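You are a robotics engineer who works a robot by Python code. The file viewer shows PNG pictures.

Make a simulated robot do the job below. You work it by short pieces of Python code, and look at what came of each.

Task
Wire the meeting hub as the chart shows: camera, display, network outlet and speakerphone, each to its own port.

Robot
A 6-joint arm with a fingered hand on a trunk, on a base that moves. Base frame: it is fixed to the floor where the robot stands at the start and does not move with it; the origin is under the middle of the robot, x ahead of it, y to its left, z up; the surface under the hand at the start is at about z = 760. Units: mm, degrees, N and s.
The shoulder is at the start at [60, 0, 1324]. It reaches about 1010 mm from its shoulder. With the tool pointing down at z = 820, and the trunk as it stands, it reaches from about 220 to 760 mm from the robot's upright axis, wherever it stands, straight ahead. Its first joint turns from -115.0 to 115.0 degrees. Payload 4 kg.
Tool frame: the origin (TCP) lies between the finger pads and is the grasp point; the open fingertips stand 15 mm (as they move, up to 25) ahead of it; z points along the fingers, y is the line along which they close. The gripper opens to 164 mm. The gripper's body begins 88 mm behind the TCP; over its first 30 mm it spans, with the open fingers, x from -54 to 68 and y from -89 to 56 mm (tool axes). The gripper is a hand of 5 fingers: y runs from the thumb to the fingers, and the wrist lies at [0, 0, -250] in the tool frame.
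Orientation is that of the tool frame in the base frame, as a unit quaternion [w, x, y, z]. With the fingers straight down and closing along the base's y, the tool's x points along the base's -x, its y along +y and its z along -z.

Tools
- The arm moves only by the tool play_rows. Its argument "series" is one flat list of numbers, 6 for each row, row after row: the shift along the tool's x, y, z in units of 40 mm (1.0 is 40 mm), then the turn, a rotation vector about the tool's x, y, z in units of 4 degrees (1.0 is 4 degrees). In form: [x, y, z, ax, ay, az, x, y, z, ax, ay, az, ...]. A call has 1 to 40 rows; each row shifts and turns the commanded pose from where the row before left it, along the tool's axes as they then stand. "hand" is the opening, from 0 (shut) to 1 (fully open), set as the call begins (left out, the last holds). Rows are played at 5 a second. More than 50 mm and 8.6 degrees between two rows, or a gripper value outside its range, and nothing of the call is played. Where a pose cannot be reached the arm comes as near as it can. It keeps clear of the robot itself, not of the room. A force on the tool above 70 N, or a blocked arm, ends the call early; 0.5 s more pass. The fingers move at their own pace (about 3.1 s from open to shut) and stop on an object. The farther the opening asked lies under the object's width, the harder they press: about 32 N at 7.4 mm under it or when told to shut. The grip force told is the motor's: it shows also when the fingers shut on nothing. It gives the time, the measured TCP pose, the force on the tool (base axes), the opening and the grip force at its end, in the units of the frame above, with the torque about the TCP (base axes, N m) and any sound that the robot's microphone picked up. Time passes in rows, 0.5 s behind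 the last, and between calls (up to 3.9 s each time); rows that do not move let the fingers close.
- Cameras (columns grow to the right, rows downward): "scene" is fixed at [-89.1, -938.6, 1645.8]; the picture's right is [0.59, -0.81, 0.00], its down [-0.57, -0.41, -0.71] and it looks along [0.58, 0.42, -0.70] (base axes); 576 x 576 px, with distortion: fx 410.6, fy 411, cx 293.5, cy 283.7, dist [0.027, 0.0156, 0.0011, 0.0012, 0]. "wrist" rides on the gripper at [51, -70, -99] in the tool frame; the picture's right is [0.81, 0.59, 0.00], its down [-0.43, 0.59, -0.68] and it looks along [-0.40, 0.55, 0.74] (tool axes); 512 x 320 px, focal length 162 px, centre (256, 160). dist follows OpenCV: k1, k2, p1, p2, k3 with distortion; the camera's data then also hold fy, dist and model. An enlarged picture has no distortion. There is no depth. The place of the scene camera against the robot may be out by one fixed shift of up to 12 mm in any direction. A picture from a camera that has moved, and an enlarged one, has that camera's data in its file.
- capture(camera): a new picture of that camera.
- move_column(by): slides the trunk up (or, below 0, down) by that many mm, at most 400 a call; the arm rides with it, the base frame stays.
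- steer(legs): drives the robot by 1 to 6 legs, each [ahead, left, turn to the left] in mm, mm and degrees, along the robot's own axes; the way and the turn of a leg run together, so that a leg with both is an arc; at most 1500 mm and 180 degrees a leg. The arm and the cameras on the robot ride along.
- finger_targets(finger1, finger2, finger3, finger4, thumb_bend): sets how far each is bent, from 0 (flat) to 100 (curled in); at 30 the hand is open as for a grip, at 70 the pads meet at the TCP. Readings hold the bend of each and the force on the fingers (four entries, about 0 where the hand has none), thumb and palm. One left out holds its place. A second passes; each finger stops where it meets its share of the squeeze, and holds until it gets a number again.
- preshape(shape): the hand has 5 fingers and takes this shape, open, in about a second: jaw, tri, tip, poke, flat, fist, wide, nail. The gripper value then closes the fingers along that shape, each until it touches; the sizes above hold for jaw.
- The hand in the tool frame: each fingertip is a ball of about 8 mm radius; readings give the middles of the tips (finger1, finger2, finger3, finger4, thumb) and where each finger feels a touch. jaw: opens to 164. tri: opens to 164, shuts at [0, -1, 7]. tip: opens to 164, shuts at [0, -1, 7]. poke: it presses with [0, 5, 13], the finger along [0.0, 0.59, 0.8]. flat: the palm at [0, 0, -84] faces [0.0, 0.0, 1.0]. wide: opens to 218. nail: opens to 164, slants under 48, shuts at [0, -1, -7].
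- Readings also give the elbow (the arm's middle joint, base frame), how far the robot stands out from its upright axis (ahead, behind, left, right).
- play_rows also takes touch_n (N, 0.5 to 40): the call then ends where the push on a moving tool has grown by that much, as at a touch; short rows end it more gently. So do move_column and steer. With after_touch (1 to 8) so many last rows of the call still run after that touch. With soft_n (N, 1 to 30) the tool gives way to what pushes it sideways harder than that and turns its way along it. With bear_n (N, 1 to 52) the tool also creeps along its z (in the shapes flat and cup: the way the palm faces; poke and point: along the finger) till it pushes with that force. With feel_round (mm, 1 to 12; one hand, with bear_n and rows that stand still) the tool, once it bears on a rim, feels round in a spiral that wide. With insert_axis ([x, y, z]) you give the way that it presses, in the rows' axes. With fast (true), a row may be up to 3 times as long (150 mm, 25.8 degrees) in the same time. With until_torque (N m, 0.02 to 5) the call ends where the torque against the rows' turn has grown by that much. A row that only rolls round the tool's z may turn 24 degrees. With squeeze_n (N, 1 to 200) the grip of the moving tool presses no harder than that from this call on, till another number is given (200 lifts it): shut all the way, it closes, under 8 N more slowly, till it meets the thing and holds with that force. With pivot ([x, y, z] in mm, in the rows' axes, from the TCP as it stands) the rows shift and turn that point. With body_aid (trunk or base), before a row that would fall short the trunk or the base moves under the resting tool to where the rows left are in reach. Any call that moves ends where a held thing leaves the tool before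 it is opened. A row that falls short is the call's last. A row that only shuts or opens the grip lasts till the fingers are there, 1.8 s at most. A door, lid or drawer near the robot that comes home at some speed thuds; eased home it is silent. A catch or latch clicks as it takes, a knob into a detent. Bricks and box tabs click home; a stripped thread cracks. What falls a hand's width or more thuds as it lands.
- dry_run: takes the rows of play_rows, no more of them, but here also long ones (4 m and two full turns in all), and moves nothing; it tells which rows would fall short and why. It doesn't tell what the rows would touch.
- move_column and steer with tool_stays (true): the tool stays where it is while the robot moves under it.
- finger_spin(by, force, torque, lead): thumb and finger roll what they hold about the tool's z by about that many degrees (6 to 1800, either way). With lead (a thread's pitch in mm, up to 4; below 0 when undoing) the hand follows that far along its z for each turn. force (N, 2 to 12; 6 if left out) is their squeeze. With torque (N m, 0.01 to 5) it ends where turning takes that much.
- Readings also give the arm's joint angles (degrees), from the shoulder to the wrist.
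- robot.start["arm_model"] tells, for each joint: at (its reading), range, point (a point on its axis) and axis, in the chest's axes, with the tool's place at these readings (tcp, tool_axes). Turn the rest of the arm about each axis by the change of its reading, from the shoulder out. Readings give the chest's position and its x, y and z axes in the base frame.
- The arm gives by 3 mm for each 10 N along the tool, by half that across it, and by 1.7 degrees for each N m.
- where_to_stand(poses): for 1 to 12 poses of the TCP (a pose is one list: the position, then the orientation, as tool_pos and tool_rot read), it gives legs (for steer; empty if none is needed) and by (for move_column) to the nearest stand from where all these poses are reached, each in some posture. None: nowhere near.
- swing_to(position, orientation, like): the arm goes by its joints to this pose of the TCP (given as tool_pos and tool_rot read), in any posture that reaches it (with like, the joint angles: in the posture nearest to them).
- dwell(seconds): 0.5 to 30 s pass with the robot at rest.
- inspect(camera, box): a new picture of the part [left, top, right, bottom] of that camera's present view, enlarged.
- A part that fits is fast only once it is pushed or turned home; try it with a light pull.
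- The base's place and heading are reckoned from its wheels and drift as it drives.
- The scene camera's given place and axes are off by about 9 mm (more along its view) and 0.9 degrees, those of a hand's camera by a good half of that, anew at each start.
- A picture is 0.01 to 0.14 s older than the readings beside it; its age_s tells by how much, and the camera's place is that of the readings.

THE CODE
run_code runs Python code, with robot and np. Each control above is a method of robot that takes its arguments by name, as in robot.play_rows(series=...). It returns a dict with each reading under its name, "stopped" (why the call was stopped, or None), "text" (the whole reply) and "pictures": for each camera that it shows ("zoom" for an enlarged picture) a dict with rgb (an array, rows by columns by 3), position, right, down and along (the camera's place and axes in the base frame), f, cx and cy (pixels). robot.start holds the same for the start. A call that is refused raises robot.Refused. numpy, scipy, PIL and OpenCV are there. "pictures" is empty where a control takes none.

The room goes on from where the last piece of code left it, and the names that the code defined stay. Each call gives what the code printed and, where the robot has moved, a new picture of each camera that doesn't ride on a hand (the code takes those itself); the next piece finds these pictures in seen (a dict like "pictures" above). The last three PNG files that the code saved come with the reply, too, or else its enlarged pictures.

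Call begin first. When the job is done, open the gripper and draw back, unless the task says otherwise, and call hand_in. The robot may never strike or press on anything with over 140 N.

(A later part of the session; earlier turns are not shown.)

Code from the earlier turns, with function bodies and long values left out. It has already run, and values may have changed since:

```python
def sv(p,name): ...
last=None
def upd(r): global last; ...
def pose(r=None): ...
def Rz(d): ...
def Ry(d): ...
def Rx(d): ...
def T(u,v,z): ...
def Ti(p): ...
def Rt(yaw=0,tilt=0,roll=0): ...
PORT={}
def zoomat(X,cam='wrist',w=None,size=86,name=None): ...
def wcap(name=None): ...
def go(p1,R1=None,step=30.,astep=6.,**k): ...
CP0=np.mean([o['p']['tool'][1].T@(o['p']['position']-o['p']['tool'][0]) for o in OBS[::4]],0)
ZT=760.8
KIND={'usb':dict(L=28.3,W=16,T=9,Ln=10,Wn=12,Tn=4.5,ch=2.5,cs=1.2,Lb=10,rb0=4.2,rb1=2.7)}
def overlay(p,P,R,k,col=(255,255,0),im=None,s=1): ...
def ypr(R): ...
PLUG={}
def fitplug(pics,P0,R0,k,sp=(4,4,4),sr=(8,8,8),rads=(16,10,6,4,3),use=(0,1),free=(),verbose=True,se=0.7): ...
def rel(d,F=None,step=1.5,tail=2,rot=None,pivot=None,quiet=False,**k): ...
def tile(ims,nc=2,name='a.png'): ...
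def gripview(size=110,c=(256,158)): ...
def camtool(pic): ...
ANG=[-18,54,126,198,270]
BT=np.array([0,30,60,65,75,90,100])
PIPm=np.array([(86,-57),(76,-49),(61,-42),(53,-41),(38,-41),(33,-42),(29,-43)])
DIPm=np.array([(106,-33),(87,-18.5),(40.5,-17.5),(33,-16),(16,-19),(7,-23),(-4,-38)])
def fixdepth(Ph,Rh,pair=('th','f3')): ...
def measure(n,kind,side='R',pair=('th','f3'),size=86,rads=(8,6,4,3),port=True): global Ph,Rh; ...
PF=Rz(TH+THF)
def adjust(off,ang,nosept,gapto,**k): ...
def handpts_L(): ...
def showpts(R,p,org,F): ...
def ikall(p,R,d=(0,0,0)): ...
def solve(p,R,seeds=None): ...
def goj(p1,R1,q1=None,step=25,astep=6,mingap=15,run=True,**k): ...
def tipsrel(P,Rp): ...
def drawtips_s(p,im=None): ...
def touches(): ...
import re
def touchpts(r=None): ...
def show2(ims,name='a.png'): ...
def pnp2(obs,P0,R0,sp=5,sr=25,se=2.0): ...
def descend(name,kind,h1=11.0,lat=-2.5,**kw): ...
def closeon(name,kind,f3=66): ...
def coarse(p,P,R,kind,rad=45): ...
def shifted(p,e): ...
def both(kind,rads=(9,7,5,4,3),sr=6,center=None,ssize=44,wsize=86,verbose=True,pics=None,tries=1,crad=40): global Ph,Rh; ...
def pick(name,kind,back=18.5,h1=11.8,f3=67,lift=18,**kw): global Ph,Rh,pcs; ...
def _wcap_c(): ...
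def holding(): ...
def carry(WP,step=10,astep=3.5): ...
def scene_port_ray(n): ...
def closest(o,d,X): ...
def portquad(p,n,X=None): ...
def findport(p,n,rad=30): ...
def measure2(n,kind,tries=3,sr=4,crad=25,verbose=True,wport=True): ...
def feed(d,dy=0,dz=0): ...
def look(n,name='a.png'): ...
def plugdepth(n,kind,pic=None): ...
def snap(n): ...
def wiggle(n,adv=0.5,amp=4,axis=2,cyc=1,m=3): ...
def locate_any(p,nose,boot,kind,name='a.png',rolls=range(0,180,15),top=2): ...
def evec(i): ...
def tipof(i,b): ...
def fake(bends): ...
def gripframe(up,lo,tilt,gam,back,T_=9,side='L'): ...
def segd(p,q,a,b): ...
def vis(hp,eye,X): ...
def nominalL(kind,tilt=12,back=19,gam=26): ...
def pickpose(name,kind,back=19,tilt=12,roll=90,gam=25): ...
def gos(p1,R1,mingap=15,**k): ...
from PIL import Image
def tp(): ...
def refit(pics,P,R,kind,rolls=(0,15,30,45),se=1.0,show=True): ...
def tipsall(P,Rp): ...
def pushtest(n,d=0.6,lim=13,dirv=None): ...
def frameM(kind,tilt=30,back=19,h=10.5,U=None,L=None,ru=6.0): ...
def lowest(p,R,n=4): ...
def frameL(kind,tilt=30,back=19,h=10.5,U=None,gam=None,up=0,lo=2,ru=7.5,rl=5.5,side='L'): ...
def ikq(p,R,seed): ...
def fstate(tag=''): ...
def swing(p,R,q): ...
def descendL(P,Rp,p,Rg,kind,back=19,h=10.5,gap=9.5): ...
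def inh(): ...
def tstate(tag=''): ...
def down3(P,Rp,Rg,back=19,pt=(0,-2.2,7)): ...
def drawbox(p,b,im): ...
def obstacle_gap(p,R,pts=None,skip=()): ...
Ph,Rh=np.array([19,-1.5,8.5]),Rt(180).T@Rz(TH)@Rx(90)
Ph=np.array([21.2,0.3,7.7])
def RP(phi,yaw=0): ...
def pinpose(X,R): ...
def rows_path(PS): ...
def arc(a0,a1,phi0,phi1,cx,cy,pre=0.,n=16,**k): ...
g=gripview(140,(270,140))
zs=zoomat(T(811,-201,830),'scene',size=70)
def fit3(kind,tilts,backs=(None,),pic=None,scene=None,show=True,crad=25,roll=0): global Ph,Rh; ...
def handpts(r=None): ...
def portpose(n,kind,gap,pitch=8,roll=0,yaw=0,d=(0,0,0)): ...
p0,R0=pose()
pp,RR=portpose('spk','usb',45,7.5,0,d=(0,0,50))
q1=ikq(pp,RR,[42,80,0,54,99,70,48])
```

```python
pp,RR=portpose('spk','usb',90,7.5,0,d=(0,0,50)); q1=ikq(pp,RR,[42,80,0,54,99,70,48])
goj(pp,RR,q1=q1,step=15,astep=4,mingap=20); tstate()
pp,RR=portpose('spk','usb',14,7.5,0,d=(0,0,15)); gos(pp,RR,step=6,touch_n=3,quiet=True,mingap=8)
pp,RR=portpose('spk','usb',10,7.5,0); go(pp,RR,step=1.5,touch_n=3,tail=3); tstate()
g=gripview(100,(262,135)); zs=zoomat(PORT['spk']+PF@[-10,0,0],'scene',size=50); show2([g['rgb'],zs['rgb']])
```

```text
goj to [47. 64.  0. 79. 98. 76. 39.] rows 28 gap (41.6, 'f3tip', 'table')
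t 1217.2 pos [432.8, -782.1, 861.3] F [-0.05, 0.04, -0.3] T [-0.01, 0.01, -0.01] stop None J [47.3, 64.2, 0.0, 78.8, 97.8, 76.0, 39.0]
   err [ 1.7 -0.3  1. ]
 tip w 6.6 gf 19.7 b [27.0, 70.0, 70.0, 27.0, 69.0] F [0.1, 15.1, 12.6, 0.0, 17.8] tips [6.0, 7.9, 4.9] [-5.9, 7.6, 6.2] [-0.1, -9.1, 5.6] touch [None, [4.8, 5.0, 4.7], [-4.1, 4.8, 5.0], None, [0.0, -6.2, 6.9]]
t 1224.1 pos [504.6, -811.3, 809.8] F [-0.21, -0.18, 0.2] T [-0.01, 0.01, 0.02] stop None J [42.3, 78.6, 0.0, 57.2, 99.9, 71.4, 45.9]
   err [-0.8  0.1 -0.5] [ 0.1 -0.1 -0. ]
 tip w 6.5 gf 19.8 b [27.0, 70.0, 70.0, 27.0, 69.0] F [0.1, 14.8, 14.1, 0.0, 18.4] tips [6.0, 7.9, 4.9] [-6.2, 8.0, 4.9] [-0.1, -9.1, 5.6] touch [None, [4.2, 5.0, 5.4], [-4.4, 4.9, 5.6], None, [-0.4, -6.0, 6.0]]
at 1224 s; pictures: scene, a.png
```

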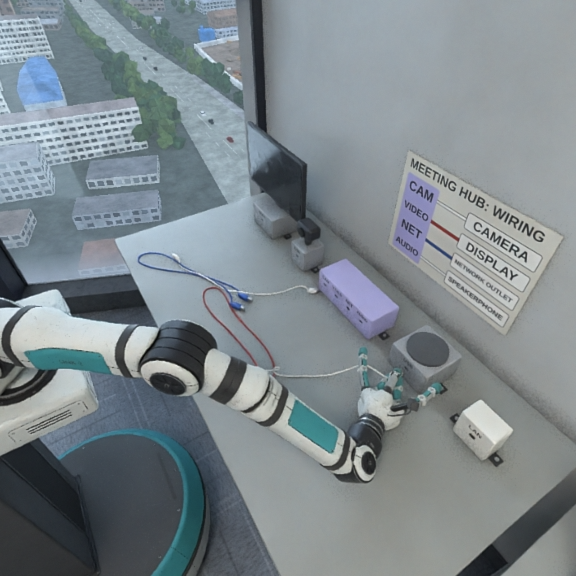

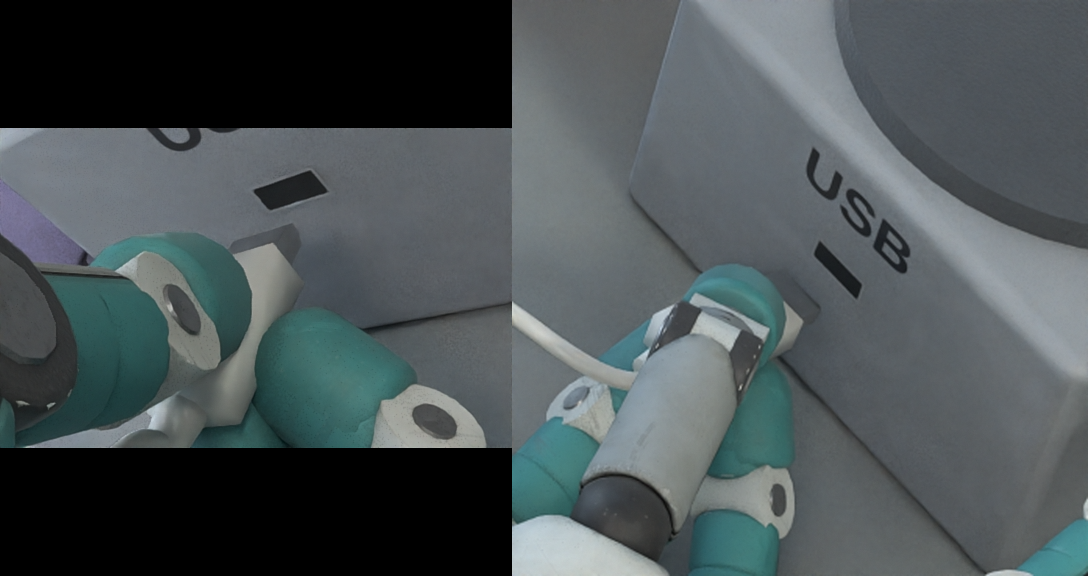

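```python
Rh=Rh@Rx(180)
fit3('usb',(55,62,70),(14,17),pic=g,show=False)
off,ang,npt=measure2('spk','usb',tries=4,sr=3,crad=15)
```

```text
[(51, 59), (50, 59), (50, 58), (47, 60)] tilt 62.2 ny 1.0 zt [0.01, -1.0, 0.01] pinch in plug [-17.1  -3.1  -0. ] Ph [ 5.3  0.2 23.6]
fit (94, 80) ypr [-0.5  8.3 -0.2] change [0.6 0.3 0.3] touch in plug [array([-15.3,  -6.1,  -6. ]), array([-19.1,   1.6,  -6.1]), array([-17.1,  -1.6,   4.9])] tool z in plug [89. 46.  1.] ff [0.1, 14.8, 14.1, 0.0, 18.4, 0.0]
nose-port [-11.5  -0.8   1.4] resid [0.12, 0.12] | kin [-11.8  -0.9   2.8] | roll,pitch,yaw [-0.2  8.3 -0.2]
at 1224 s; pictures: a.png
```

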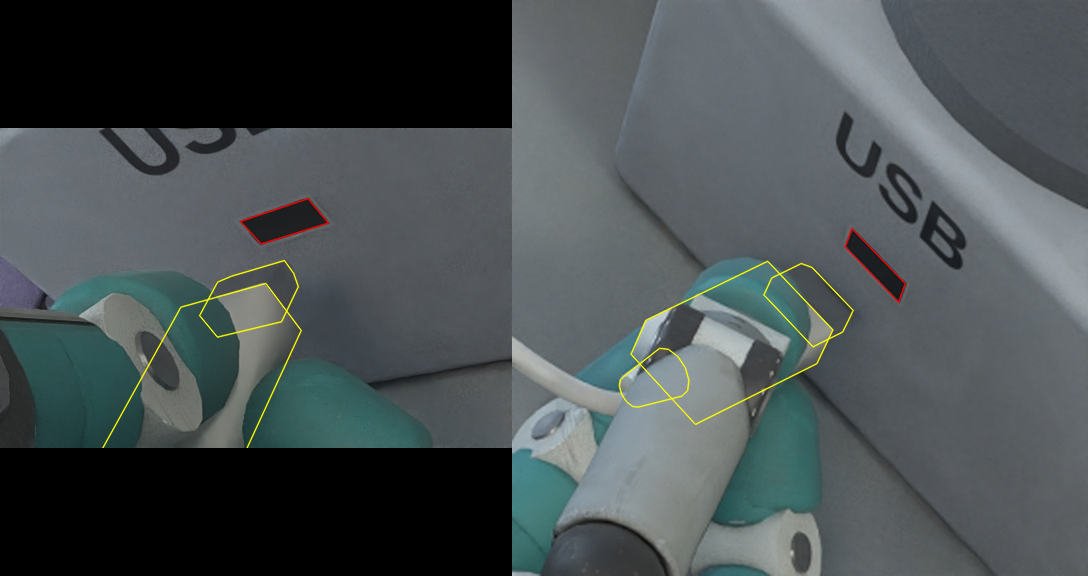

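```python
adjust(off,ang-[0,7,0],npt,2.5,touch_n=3); tstate()
off,ang,npt=measure2('spk','usb',tries=3,sr=2,crad=12)
```

```text
t 1225.9 pos [513.8, -814.6, 808.0] F [-0.21, -0.12, -0.08] T [-0.02, 0.01, -0.02] stop None J [41.9, 80.9, 0.0, 53.3, 100.0, 71.8, 46.9]
 tip w 6.5 gf 20.0 b [27.0, 70.0, 70.0, 27.0, 69.0] F [0.1, 14.8, 14.1, 0.0, 18.5] tips [6.0, 7.9, 4.9] [-6.2, 8.0, 4.9] [-0.1, -9.1, 5.6] touch [None, [3.5, 4.1, 5.2], [-3.9, 5.7, 4.7], None, [-0.4, -6.0, 6.0]]
fit (102, 82) ypr [ 0.2  8.8 -0.8] change [-0.5  1.5  0.1] touch in plug [array([-14. ,  -3.9,  -6.8]), array([-17.8,   2.4,  -8.7]), array([-15.6,  -0. ,   3.2])] tool z in plug [89. 46.  4.] ff [0.1, 14.8, 14.1, 0.0, 18.5, 0.0]
nose-port [-2.8 -0.2  0.5] resid [0.08, 0.08] | kin [-4.6 -1.6  1.6] | roll,pitch,yaw [-0.8  8.8  0.5]
at 1226 s; pictures: scene, a.png
```

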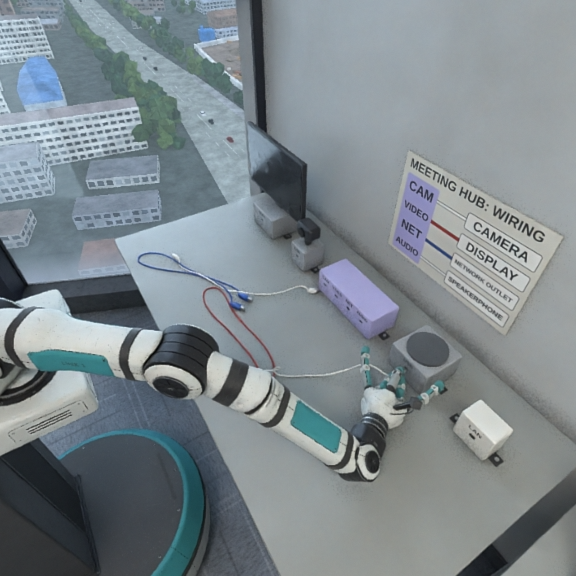

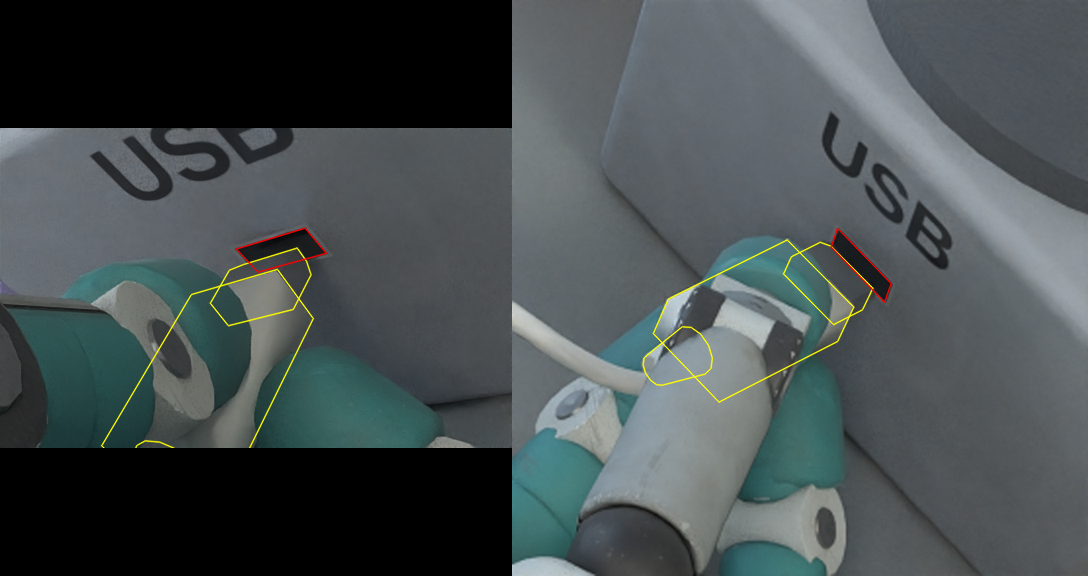

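```python
def snd(): return [l for l in last['text'].split('\n') if re.search('sound|click|hear|micro',l)]
def feed(d,dy=0,dz=0,**k):
    rel([d,dy,dz],PF,step=0.5,tail=4,quiet=True,**k); F=PF.T@np.array(last['mean force']); Tq=PF.T@np.array(last['wrist_torque'])
    print('pos',(PF.T@(pose()[0]-feed.p0)).round(1),'F',F.round(1),'Tq',Tq.round(2).tolist(),'ff',last['finger forces'],'th',last['fingertips'][4],snd()); return F
feed.p0=pose()[0]
feed(2,0.1,-0.4)
for i in range(8):
    F=feed(1,0,-0.1)
    if F[0]<-12: break
g=gripview(86,(262,135)); zs=zoomat(PORT['spk']+PF@[-10,0,0],'scene',size=40); show2([g['rgb'],zs['rgb']])
```

```text
pos [ 2.3  1.3 -0.4] F [-0.2 -0.1 -0.1] Tq [-0.02, -0.01, 0.01] ff [0.1, 14.8, 14.3, 0.0, 18.5, 0.0] th [-0.1, -9.1, 5.6] []
pos [ 2.   0.5 -1.7] F [-0.5 -0.1 -0. ] Tq [-0.01, -0.01, 0.02] ff [0.0, 14.6, 14.3, 0.1, 18.8, 0.0] th [-0.1, -9.1, 5.6] []
pos [ 3.8  0.8 -0.6] F [-2.3  0.   0.8] Tq [-0.02, -0.03, 0.03] ff [0.0, 15.0, 14.5, 0.1, 19.1, 0.1] th [-0.1, -9.1, 5.6] []
pos [ 4.4  0.6 -0.3] F [-2.8 -0.1 -0.1] Tq [-0.03, 0.02, 0.01] ff [0.0, 15.4, 14.7, 0.0, 19.0, 0.1] th [-0.1, -9.1, 5.6] []
pos [ 5.4  1.2 -0.4] F [-3.8 -0.1  0.4] Tq [0.02, -0.03, 0.07] ff [0.0, 14.9, 14.8, 0.0, 19.4, 0.1] th [-0.1, -9.1, 5.6] []
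pos [ 6.1  0.9 -0.2] F [-5.5  0.2  0.6] Tq [0.02, 0.01, 0.05] ff [0.0, 15.6, 15.1, 0.0, 19.5, 0.0] th [-0.1, -9.1, 5.6] []
pos [ 7.3 -0.8 -1.6] F [-6.6  0.1  0.7] Tq [0.01, -0.02, 0.03] ff [0.1, 15.2, 15.1, 0.0, 20.2, 0.0] th [-0.1, -9.1, 5.6] []
pos [ 7.8 -1.  -2. ] F [-7.4 -0.2  2.2] Tq [0.02, -0.08, 0.05] ff [0.1, 15.0, 15.2, 0.1, 20.8, 0.1] th [-0.1, -9.1, 5.6] []
pos [ 7.4 -0.6 -1.1] F [-8.4 -0.3  1.6] Tq [0.04, -0.04, 0.07] ff [0.0, 15.6, 15.6, 0.0, 20.9, 0.1] th [-0.1, -9.1, 5.6] []
at 1240 s; pictures: scene, a.png
```

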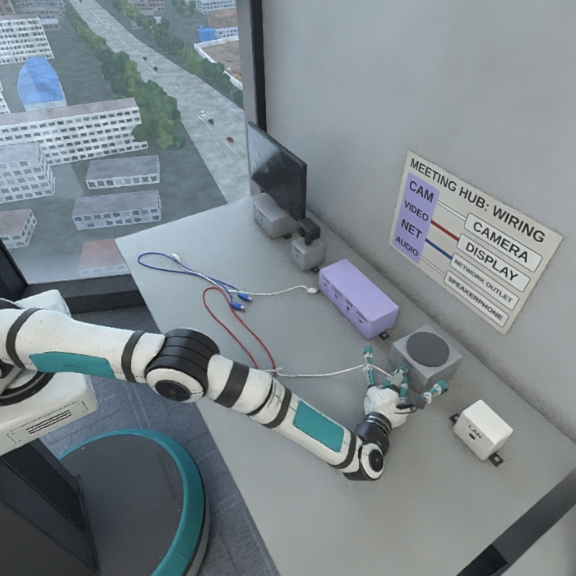

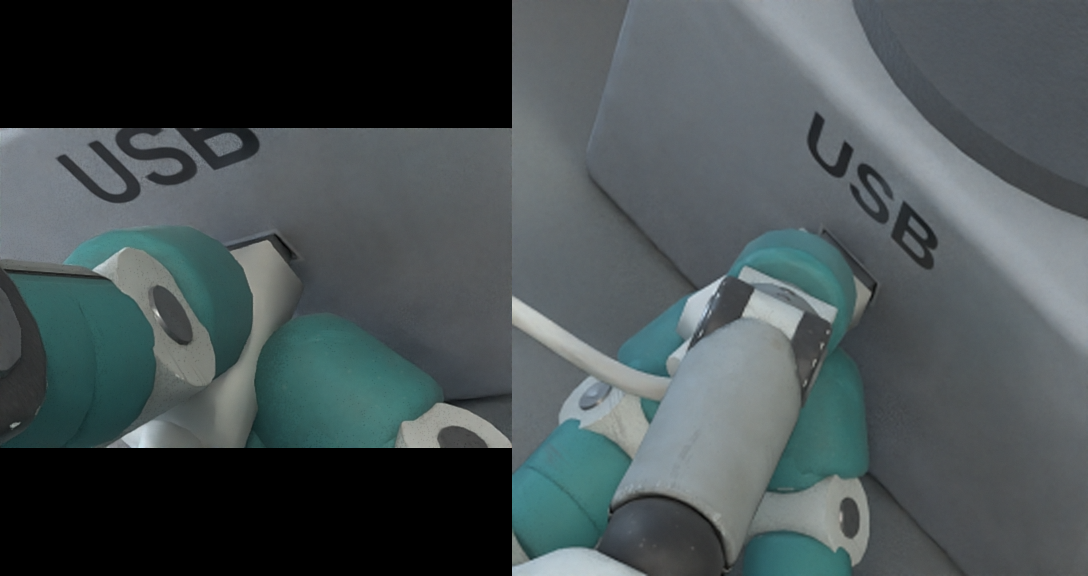

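```python
for i in range(8):
    F=feed(1,0,0)
    if F[0]<-20 or snd(): break
g=gripview(86,(262,135)); zs=zoomat(PORT['spk']+PF@[-10,0,0],'scene',size=40); show2([g['rgb'],zs['rgb']]); tstate()
```

```text
pos [ 9.  -0.7 -1.3] F [-9.8 -0.6  1. ] Tq [-0.02, -0.02, 0.04] ff [0.0, 16.2, 16.1, 0.1, 20.9, 0.0] th [-0.1, -9.1, 5.6] []
pos [ 8.6 -2.5 -1.8] F [-11.1  -0.2   1.8] Tq [-0.01, -0.03, 0.07] ff [0.1, 16.1, 16.4, 0.1, 21.6, 0.0] th [-0.2, -8.3, 5.7] []
pos [11.5 -1.1 -1.1] F [-11.1  -0.2   1.7] Tq [0.02, -0.07, 0.04] ff [0.0, 16.1, 16.3, 0.0, 21.8, 0.1] th [-0.2, -8.3, 5.7] []
pos [12.  -1.2 -1.2] F [-10.4  -0.1   1.8] Tq [-0.02, -0.08, 0.07] ff [0.0, 15.9, 16.3, 0.0, 22.0, 0.0] th [-0.2, -8.3, 5.7] []
pos [13.4 -1.2 -2.3] F [-11.2  -0.4   1.6] Tq [0.03, -0.05, 0.05] ff [0.1, 16.5, 16.2, 0.0, 21.9, 0.0] th [-0.2, -8.3, 5.7] ['heard: snap']
 tip w 7.1 gf 20.1 b [27.0, 70.0, 70.0, 27.0, 69.0] F [0.1, 16.5, 16.2, 0.0, 21.9] tips [4.2, 8.0, 4.6] [-6.2, 8.0, 4.9] [-0.2, -8.3, 5.7] touch [None, [2.9, 5.2, 5.9], [-3.5, 4.6, 4.9], None, [0.1, -5.3, 6.1]]
at 1247 s; pictures: scene, a.png
```

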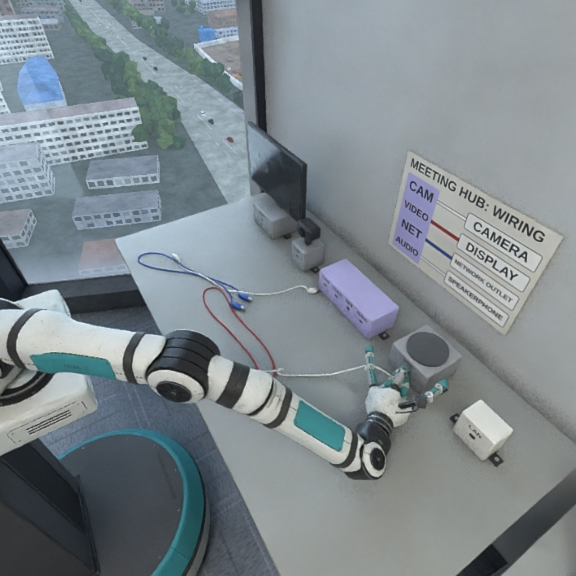

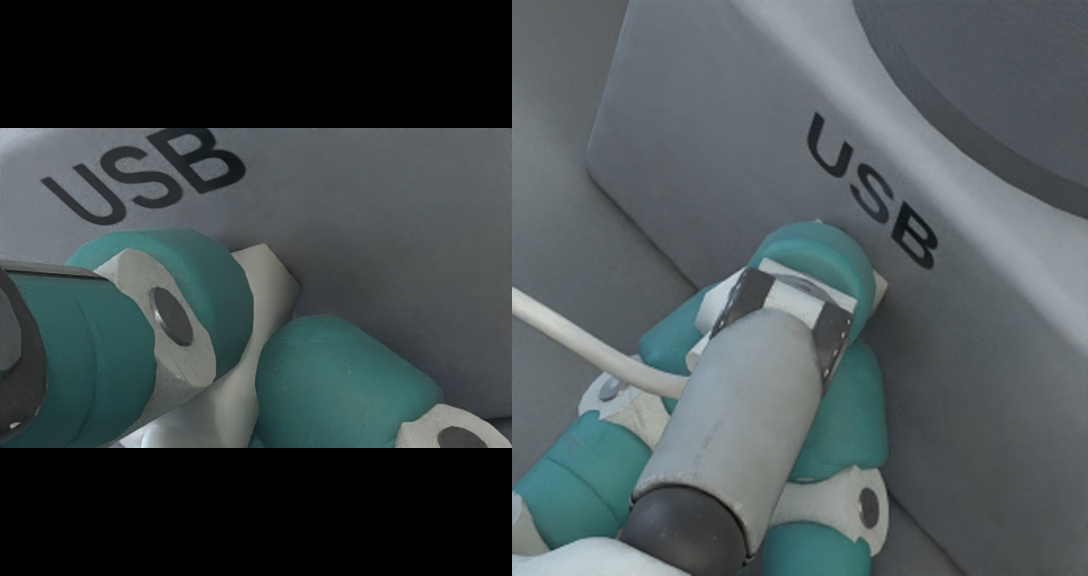

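```python
F=feed(1); F=feed(1)
for i in range(12):
    F=feed(-1)
    if F[0]>2.5: break
feed(0.8)
g=gripview(86,(262,135)); zs=zoomat(PORT['spk']+PF@[-10,0,0],'scene',size=40); show2([g['rgb'],zs['rgb']])
```

```text
pos [13.8 -1.5 -2.5] F [-13.5   1.3   1.5] Tq [-0.01, -0.06, 0.05] ff [0.0, 16.5, 16.6, 0.0, 22.2, 0.0] th [0.0, -8.2, 4.9] []
pos [14.  -1.3 -2.3] F [-14.9   0.6   0.9] Tq [-0.02, -0.03, 0.08] ff [0.0, 17.2, 16.9, 0.0, 22.1, 0.0] th [0.0, -8.2, 4.9] []
pos [14.1 -1.5 -2.8] F [-14.3   1.    1.6] Tq [-0.03, -0.04, 0.09] ff [0.0, 16.7, 16.6, 0.1, 22.6, 0.0] th [0.0, -8.2, 4.9] []
pos [13.9 -1.4 -2.8] F [-11.6   1.5   1.6] Tq [-0.02, -0.06, 0.05] ff [0.0, 16.4, 16.1, 0.0, 22.3, 0.1] th [0.0, -8.2, 4.9] []
pos [13.7 -1.1 -2.6] F [-9.1  0.5  0.8] Tq [-0.0, -0.05, 0.06] ff [0.0, 16.8, 16.0, 0.0, 21.3, 0.0] th [0.0, -8.2, 4.9] []
pos [13.5 -0.9 -2.5] F [-5.1  0.5 -0.3] Tq [0.01, -0.04, 0.05] ff [0.0, 16.6, 15.7, 0.0, 20.3, 0.0] th [0.0, -8.2, 4.9] []
pos [13.4 -0.7 -2.4] F [-4.8  0.2 -0.4] Tq [-0.02, -0.05, 0.02] ff [0.1, 16.7, 15.5, 0.1, 20.1, 0.1] th [0.0, -8.2, 4.9] []
pos [11.9  1.3 -2. ] F [-2.8 -0.6 -0.6] Tq [0.01, -0.04, -0.03] ff [0.0, 16.6, 15.2, 0.0, 19.7, 0.0] th [0.0, -8.2, 4.9] []
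pos [11.5  1.5 -1.8] F [ 1.8 -0.4 -0.8] Tq [-0.04, -0.01, 0.0] ff [0.0, 16.2, 14.6, 0.1, 18.5, 0.0] th [0.0, -8.2, 4.9] []
pos [11.3  0.4 -2.8] F [ 4.5 -1.1 -2.1] Tq [-0.01, -0.0, -0.04] ff [0.1, 16.2, 14.1, 0.0, 17.8, 0.1] th [0.0, -8.2, 4.9] []
pos [12.1  0.1 -2.3] F [ 1.3 -0.3  0.3] Tq [-0.01, 0.02, 0.0] ff [0.0, 15.4, 14.2, 0.0, 19.4, 0.0] th [0.0, -8.2, 4.9] []
at 1264 s; pictures: scene, a.png
```

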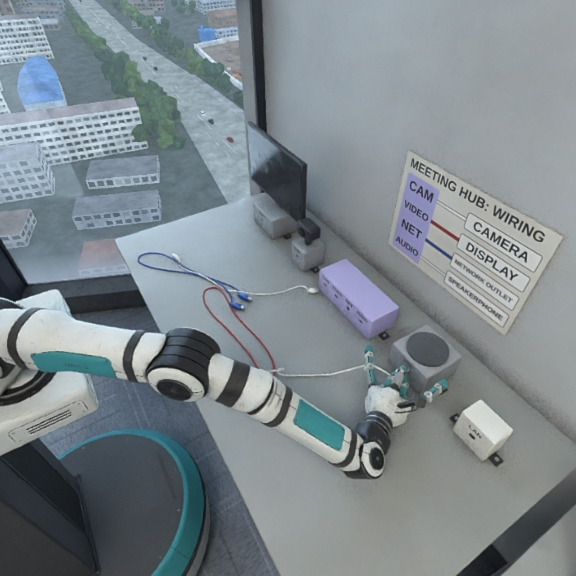

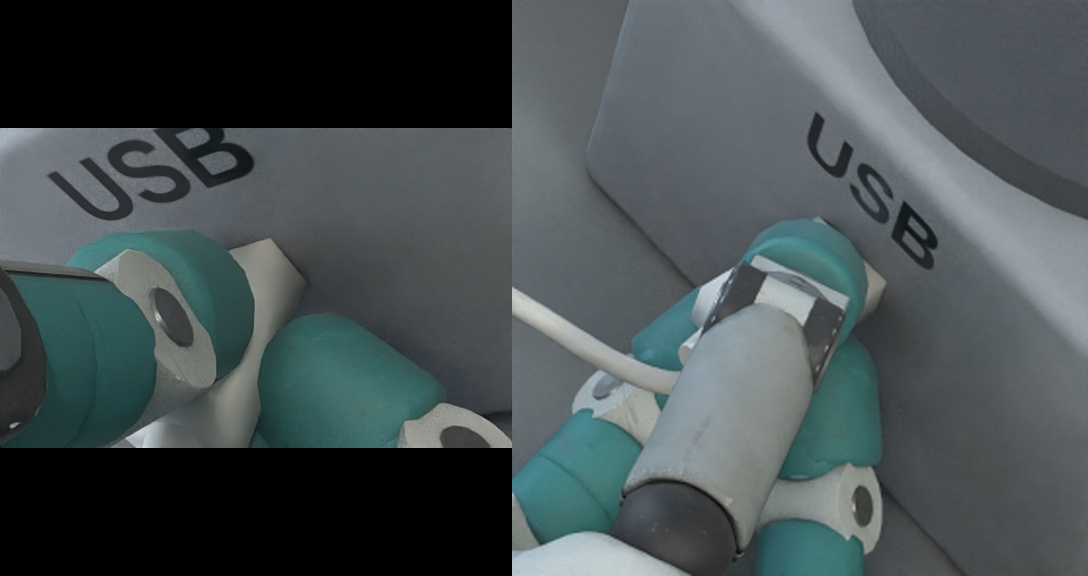

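```python
upd(robot.play_rows(series=[0]*6*6,hand=22/164)); tstate(); print(last['mean force'])
p0,R0=pose(); d=-R0[:,2]
rel(d*30+[0,0,-1],step=2,touch_n=3,quiet=True); tstate()
if not last['stopped']: rel(d*50+[0,0,10],step=5,touch_n=3,quiet=True); tstate()
w=wcap(); zs=zoomat(PORT['spk']+PF@[-50,0,0],'scene',size=110); show2([w['rgb'],zs['rgb']])
```

```text
tip w 23.1 gf 0.1 b [0.0, 66.0, 65.0, 5.0, 64.0] F [0.0, 2.7, 0.0, 0.0, 0.0] tips [10.1, 15.3, 6.4] [-11.2, 16.0, 6.1] [-0.3, -19.3, 6.4] touch [None, [30.1, 51.0, -36.5], None, None, None]
[0.21, 0.17, 1.27]
 tip w 22.3 gf 0.1 b [0.0, 65.0, 65.0, 5.0, 64.0] F [0.1, 0.0, 0.0, 0.1, 0.0] tips [10.4, 15.3, 7.3] [-11.2, 16.0, 6.1] [-0.3, -19.3, 6.4] touch [None, None, None, None, None]
 tip w 22.3 gf 0.0 b [0.0, 65.0, 65.0, 5.0, 64.0] F [0.1, 0.0, 0.0, 0.1, 0.1] tips [10.4, 15.3, 7.3] [-11.2, 16.0, 6.1] [-0.3, -19.3, 6.4] touch [None, None, None, None, None]
at 1272 s; pictures: scene, a.png
```

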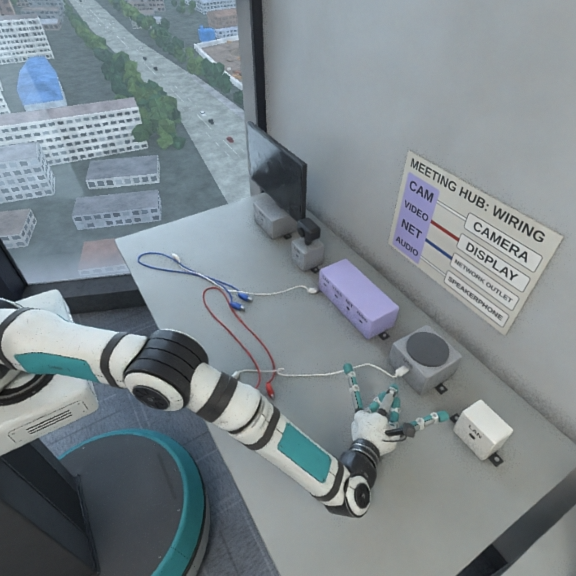

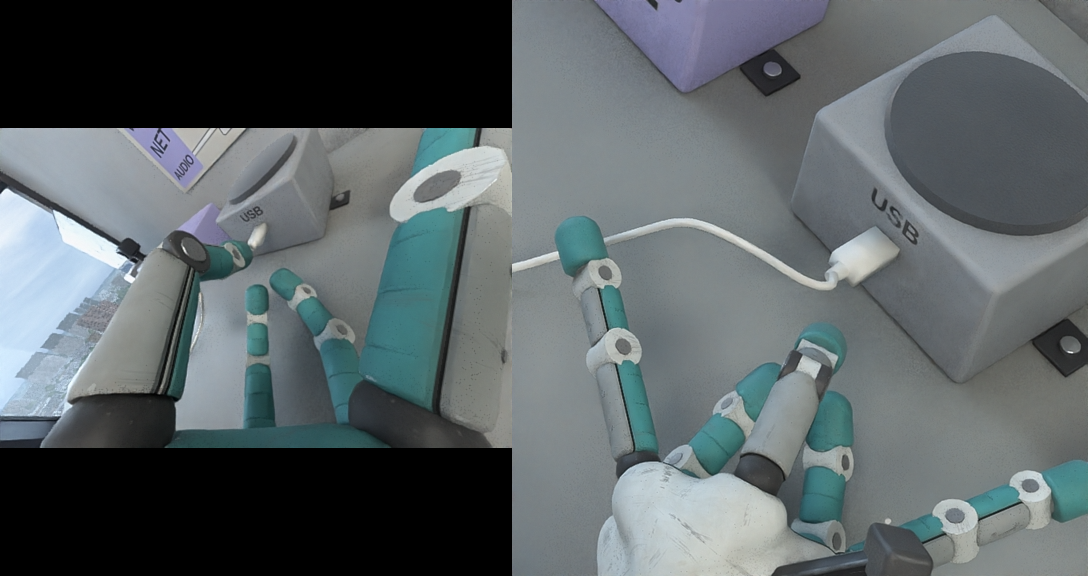

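```python
p0,R0=pose(); go(p0+[0,0,90],R0,step=12,quiet=True)
pa=T(640,-620,930); Rv=Rt(150); q1=ikq(pa,Rv,[30,40,0,80,0,60,90]); goj(pa,Rv,q1=q1,mingap=20)
z1=zoomat(T(480,-350,762),'scene',size=100,name='a.png'); z2=zoomat(T(520,-30,762),'scene',size=150,name='b.png')
tile([z1['rgb'],z2['rgb']])
```

```text
goj to [33. 51.  0. 56. -0. 73. 87.] rows 17 gap (59.1, 'f1tip', 'spk')
t 1278.4 pos [368.5, -811.5, 931.2] F [-0.49, -0.19, -0.05] T [0.01, -0.02, 0.01] stop None J [33.3, 51.0, 0.0, 56.1, 0.1, 72.7, 86.2]
   err [ 0.3 -0.1  1.2]
at 1278 s; pictures: scene, b.png, a.png
```

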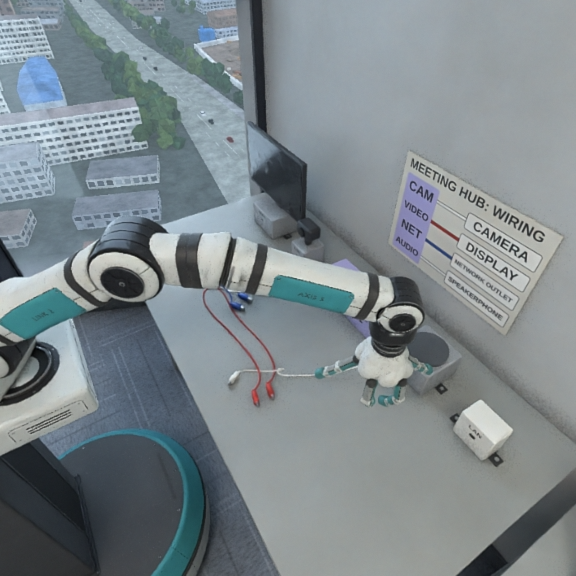

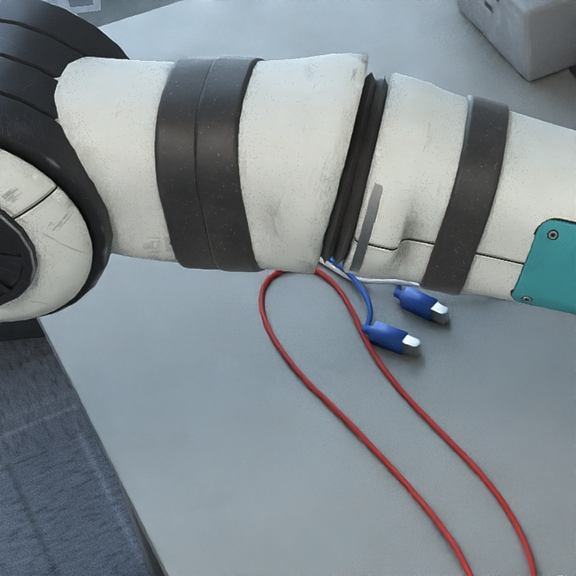

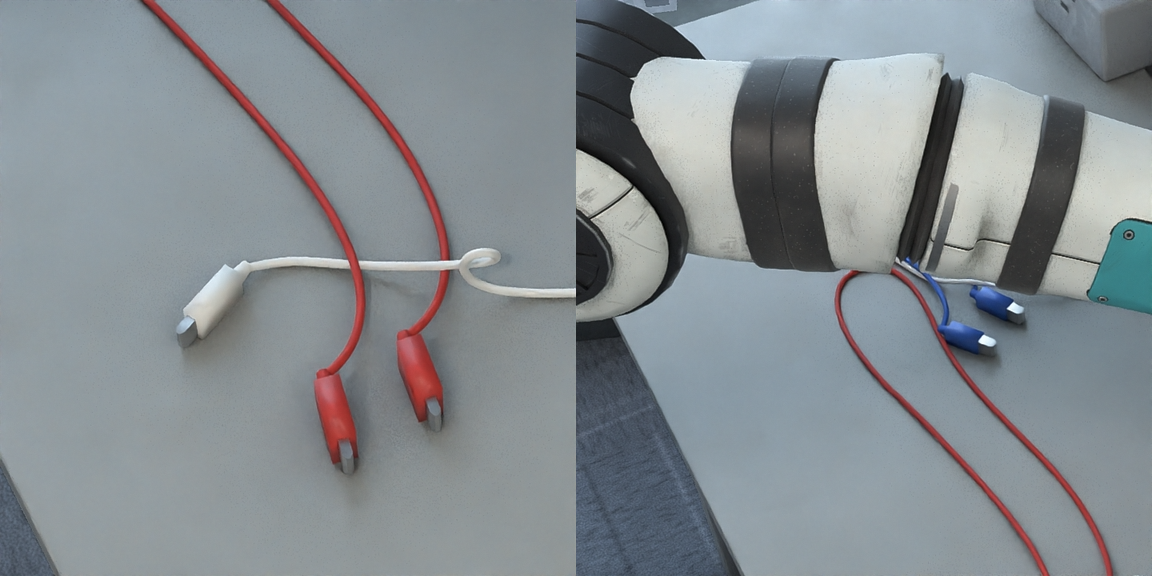

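```python
upd(robot.play_rows(series=[0]*6*8,hand=1.0))
pa=T(600,-200,900); Rv=Rt(130); q1=ikq(pa,Rv,[0,40,0,80,0,60,130]); goj(pa,Rv,q1=q1,mingap=20)
z1=zoomat(T(500,40,762),'scene',size=125,name='b.png'); w=wcap(); Image.fromarray(w['rgb']).resize((1024,640),Image.LANCZOS).save('a.png')
```

```text
goj to [ -4.  28.   0. 100.  -0.  52. 144.] rows 19 gap (82.1, 'f1tip', 'spk')
t 1287.4 pos [484.9, -405.2, 899.7] F [0.03, 0.18, -0.21] T [0.0, -0.01, -0.01] stop None J [-3.6, 27.3, 0.0, 100.3, 0.3, 52.2, 142.9]
   err [-0.1  0.8 -0.3]
at 1287 s; pictures: scene, b.png, a.png
```

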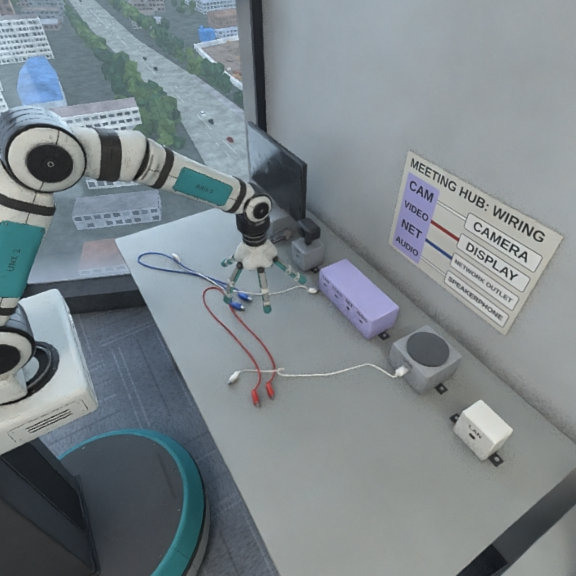

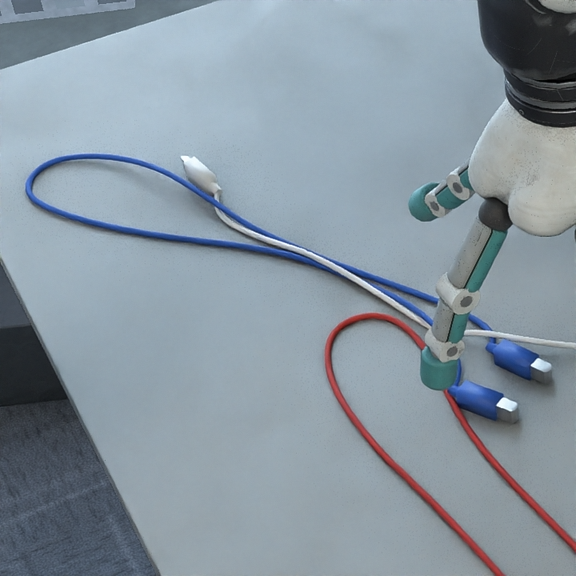

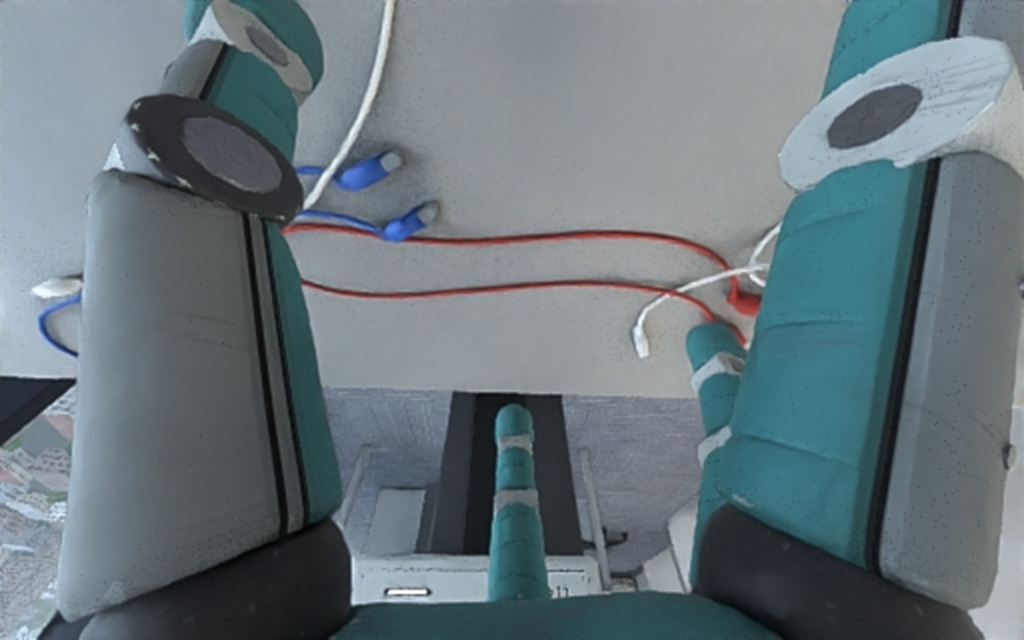

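```python
go(T(600,-70,850),Rt(130),quiet=True)
w=wcap(); g1=zoomat(T(560,-60,765),'wrist',w=w,size=200); g2=zoomat(T(575,-125,768),'wrist',w=w,size=100)
z1=zoomat(T(540,-40,762),'scene',size=70)
tile([g1['rgb'],g2['rgb']]); sv(z1,'b.png')
```

```text
at 1289 s; pictures: scene, a.png, b.png
```

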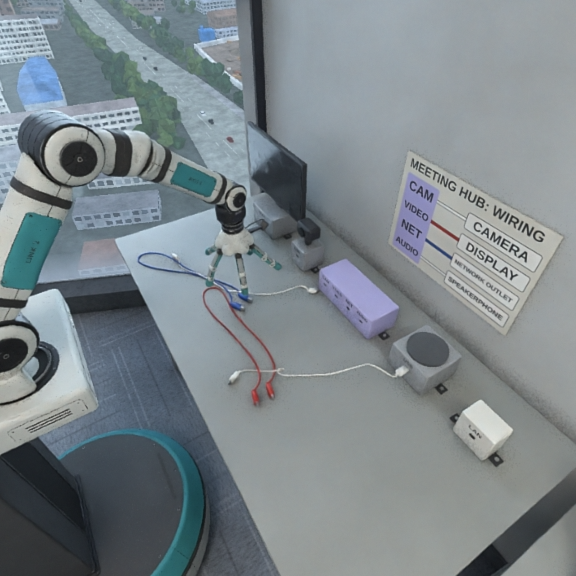

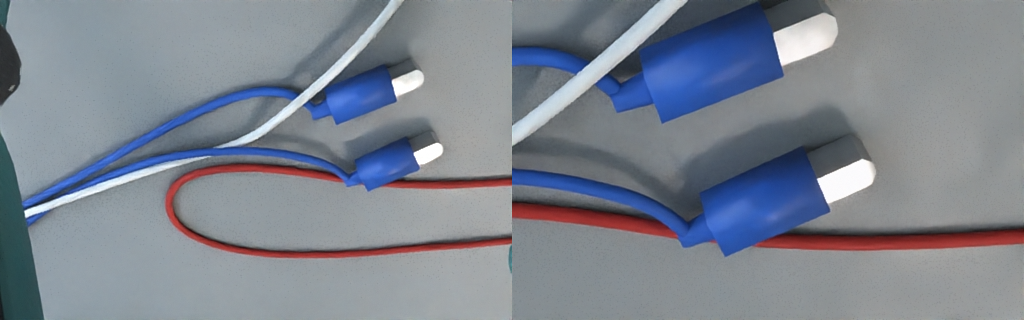

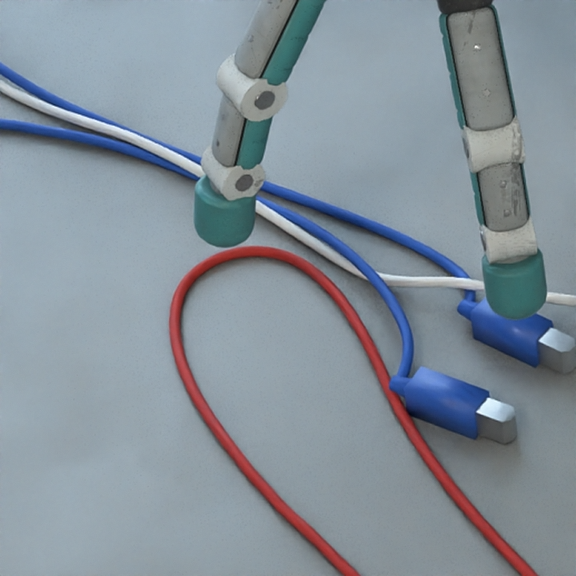

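```python
KIND['rj']=dict(L=26,W=17,T=14,Ln=12,Wn=11.8,Tn=7.8,ch=2,cs=1,Lb=9,rb0=4.2,rb1=2.7)
P,R=locate_any(g2,(866-512,166),(683-512,238),'rj',name=None,rolls=(75,90,105))
w=wcap(); ga=zoomat(P+R@[-10,0,0],'wrist',w=w,size=86); za=zoomat(P+R@[-10,0,0],'scene',size=40)
fr=('L','W','T','Ln','Wn','Tn','Lb')
for it in range(3):
    P,R,kk=fitplug([ga,za],P,R,KIND['rj'],sp=(3,3,0.4),rads=(12,8,5,4,3),free=fr); KIND['rj']=kk; P[2]=ZT+kk['W']/2
show2([overlay(ga,P+fitplug.E[0],R,kk),overlay(za,P+fitplug.E[1],R,kk)]); PLUG['b1']=(P,R)
```

```text
(61, 62) [ 571.4 -135.3  770.3] [-59.4   2.8  67.6]
(60, 62) [ 570.  -135.9  768.3] [-59.4   2.7  68.7]
(39, 50) [ 571.3 -135.5  769.3] [-60.7  -1.9 110.1]
fit n,inl (162, 143) P [ 570.3 -136.8  769.9] ypr [-57.5  -0.3  76. ] sd [0.59, 0.61, 0.36, 1.37, 2.17, 0.24] {'L': 27.14, 'W': 15.48, 'T': 13.04, 'Ln': 11.65, 'Wn': 12.2, 'Tn': 9.47, 'Lb': 9.0}
fit n,inl (184, 175) P [ 569.8 -137.5  768.4] ypr [-57.3  -0.4  89. ] sd [0.53, 0.57, 0.35, 0.49, 0.66, 0.18] {'L': 28.2, 'W': 14.09, 'T': 12.23, 'Ln': 11.55, 'Wn': 11.48, 'Tn': 8.5, 'Lb': 9.0}
fit n,inl (229, 213) P [ 569.9 -137.3  767.9] ypr [-57.4  -0.2  91. ] sd [0.53, 0.57, 0.35, 0.38, 0.57, 0.13] {'L': 28.15, 'W': 13.85, 'T': 12.19, 'Ln': 12.85, 'Wn': 12.23, 'Tn': 7.61, 'Lb': 9.0}
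at 1289 s; pictures: a.png
```

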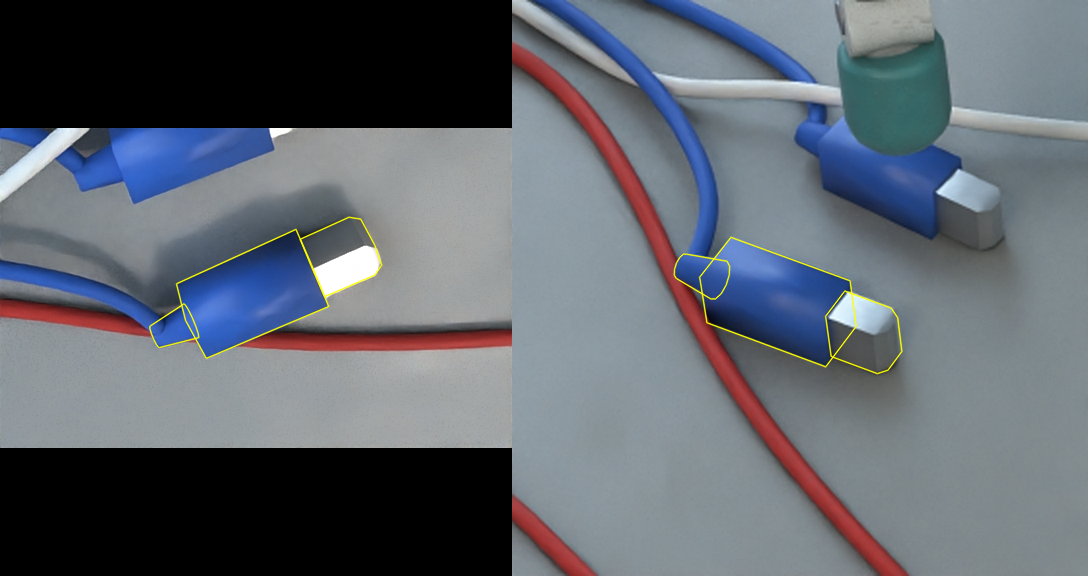

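```python
KIND['rj']=dict(L=28.2,W=14,T=12.1,Ln=12.9,Wn=12,Tn=7.9,ch=2,cs=1,Lb=9,rb0=4.2,rb1=2.7)
go(T(600,-70,900),Rt(130),quiet=True)
upd(robot.move_column(by=180)); print(last['chest position'])
pa=T(470,-330,880); Rv=Rt(-120); q1=ikq(pa,Rv,[10,40,0,100,0,40,20]); goj(pa,Rv,q1=q1,mingap=20)
w=wcap('w.png'); z1=zoomat(T(450,-370,762),'scene',size=80,name='b.png')
```

```text
[-83.7, -215.7, 1251.5]
goj to [ 13.  39.   0. 122.   0.  19.  17.] rows 20 gap (104.3, 'f2tip', 'table')
t 1297.0 pos [316.7, -479.8, 881.3] F [-0.48, 0.04, 0.49] T [0.01, -0.03, -0.02] stop None J [13.2, 39.0, 0.0, 122.0, 1.3, 18.7, 15.0]
   err [ 0.3 -0.5  1.3]
at 1297 s; pictures: scene, w.png, b.png
```

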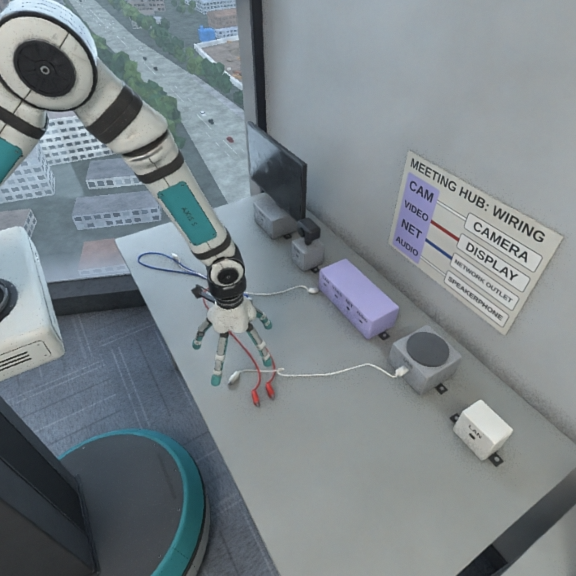

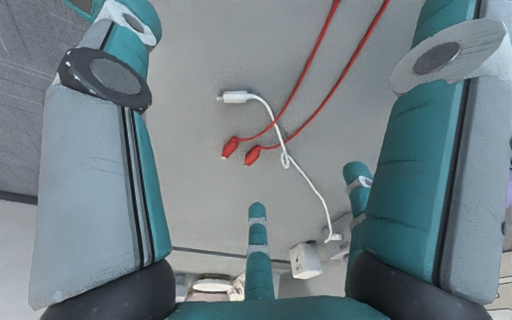

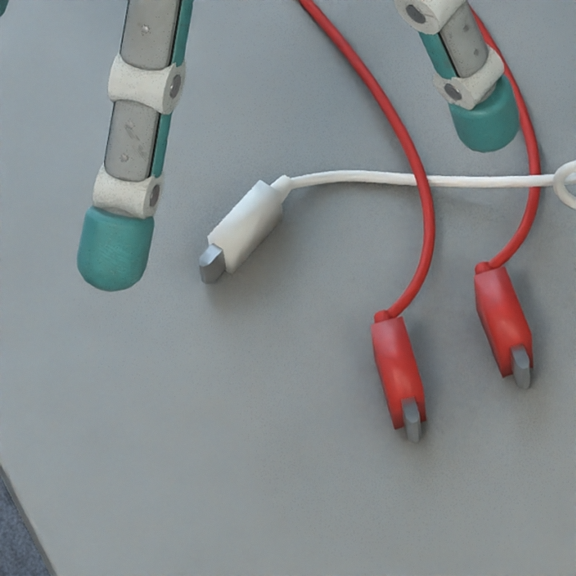

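```python
def findplug(kind,pic,nose,boot,rolls=(60,75,90,105,120),scene=True,show=True,fit=()):
    P,R=locate_any(pic,nose,boot,kind,name=None,rolls=rolls)
    w=wcap(); pics=[zoomat(P+R@[-12,0,0],'wrist',w=w,size=86)]
    if scene: pics.append(zoomat(P+R@[-12,0,0],'scene',size=40))
    ro=ypr(R)[2]; k=KIND[kind]; best=None
    for dr in (-12,0,12):
        R0=R@Rx(dr); e=[coarse(p,P,R0,kind,30)[0] for p in pics]
        try: P1,R1,kk=fitplug([shifted(p,e_) for p,e_ in zip(pics,e)],P,R0,k,sp=(2,2,2),sr=(6,6,6),rads=(10,7,5,3),se=1.5,verbose=False,free=fit)
        except ValueError: continue
        if best is None or fitplug.q[1]>best[0][1]: best=(fitplug.q,P1,R1,fitplug.E+np.array(e),kk)
    q,P1,R1,E,kk=best; ro=ypr(R1)[2]; c,s_=abs(np.cos(np.radians(ro))),abs(np.sin(np.radians(ro))); h=ZT+(kk['T']*c+kk['W']*s_)/2; Ps=[]
    for p,e in zip(pics,E):
        X=P1+e; o=p['position']; Ps.append(o+(X-o)*(h-o[2])/(X[2]-o[2]))
    print('=>',q,[Ti(x) for x in Ps],ypr(R1),{f:round(float(kk[f]),1) for f in fit})
    findplug.ims=[overlay(p,P1+e,R1,kk) for p,e in zip(pics,E)]; findplug.kk=kk
    if show: (show2 if scene else (lambda i:Image.fromarray(i[0]).save('a.png')))(findplug.ims)
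    return Ps[0],R1
PLUG['w2b']=findplug('usb',z1,(208,270),(288,182),show=False); show2(findplug.ims,'b.png')
KIND['hdmi']=dict(L=30,W=20,T=11,Ln=10,Wn=14.1,Tn=4.6,ch=2,cs=1,Lb=9,rb0=4.2,rb1=2.7)
fr=('L','W','T','Ln','Wn','Tn')
for it in range(2):
    PLUG['r1']=findplug('hdmi',z1,(413,425),(381,315),fit=fr); KIND['hdmi']=findplug.kk
```

```text
(55, 59) [ 434.5 -347.6  769.2] [-155.5   -0.6   88.5]
(54, 58) [ 434.6 -347.4  768.7] [-155.6   -0.4   88.2]
(40, 50) [ 437.2 -346.3  772.2] [-155.7    0.8   53.5]
(39, 51) [ 434.9 -346.7  770.2] [-158.1    4.2   77.8]
=> (214, 199) [array([ 435.6, -345.7,  768.9]), array([ 434.6, -347.3,  768.9])] [-156.1    0.2   89.1] {}
(59, 65) [ 461.7 -434.3  770.5] [-104.7   -2.6   90.6]
(58, 65) [ 461.5 -434.9  771.6] [-104.8   -2.8   90.5]
(42, 65) [ 460.9 -434.8  771.8] [-107.3   -2.9   97.8]
(31, 42) [ 460.1 -431.6  773.4] [-103.6    5.3  114.6]
=> (210, 202) [array([ 462.6, -433.4,  771.3]), array([ 461.5, -434.8,  771.3])] [-104.2   -0.2   90. ] {'L': 28.1, 'W': 21.1, 'T': 11.0, 'Ln': 9.1, 'Wn': 14.0, 'Tn': 4.3}
(58, 63) [ 461.4 -435.   771.9] [-104.3   -0.1   90.5]
(58, 64) [ 461.6 -434.6  771. ] [-104.3    0.4   90.6]
(45, 64) [ 460.9 -435.2  772.3] [-107.1   -0.4   97.5]
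(30, 40) [ 460.  -431.9  772.9] [-102.    12.   115.7]
=> (215, 212) [array([ 462.6, -433.4,  771.4]), array([ 461.5, -434.7,  771.4])] [-104.2   -0.3   90.1] {'L': 27.9, 'W': 21.2, 'T': 10.9, 'Ln': 9.1, 'Wn': 14.1, 'Tn': 4.3}
at 1297 s; pictures: b.png, a.png
```

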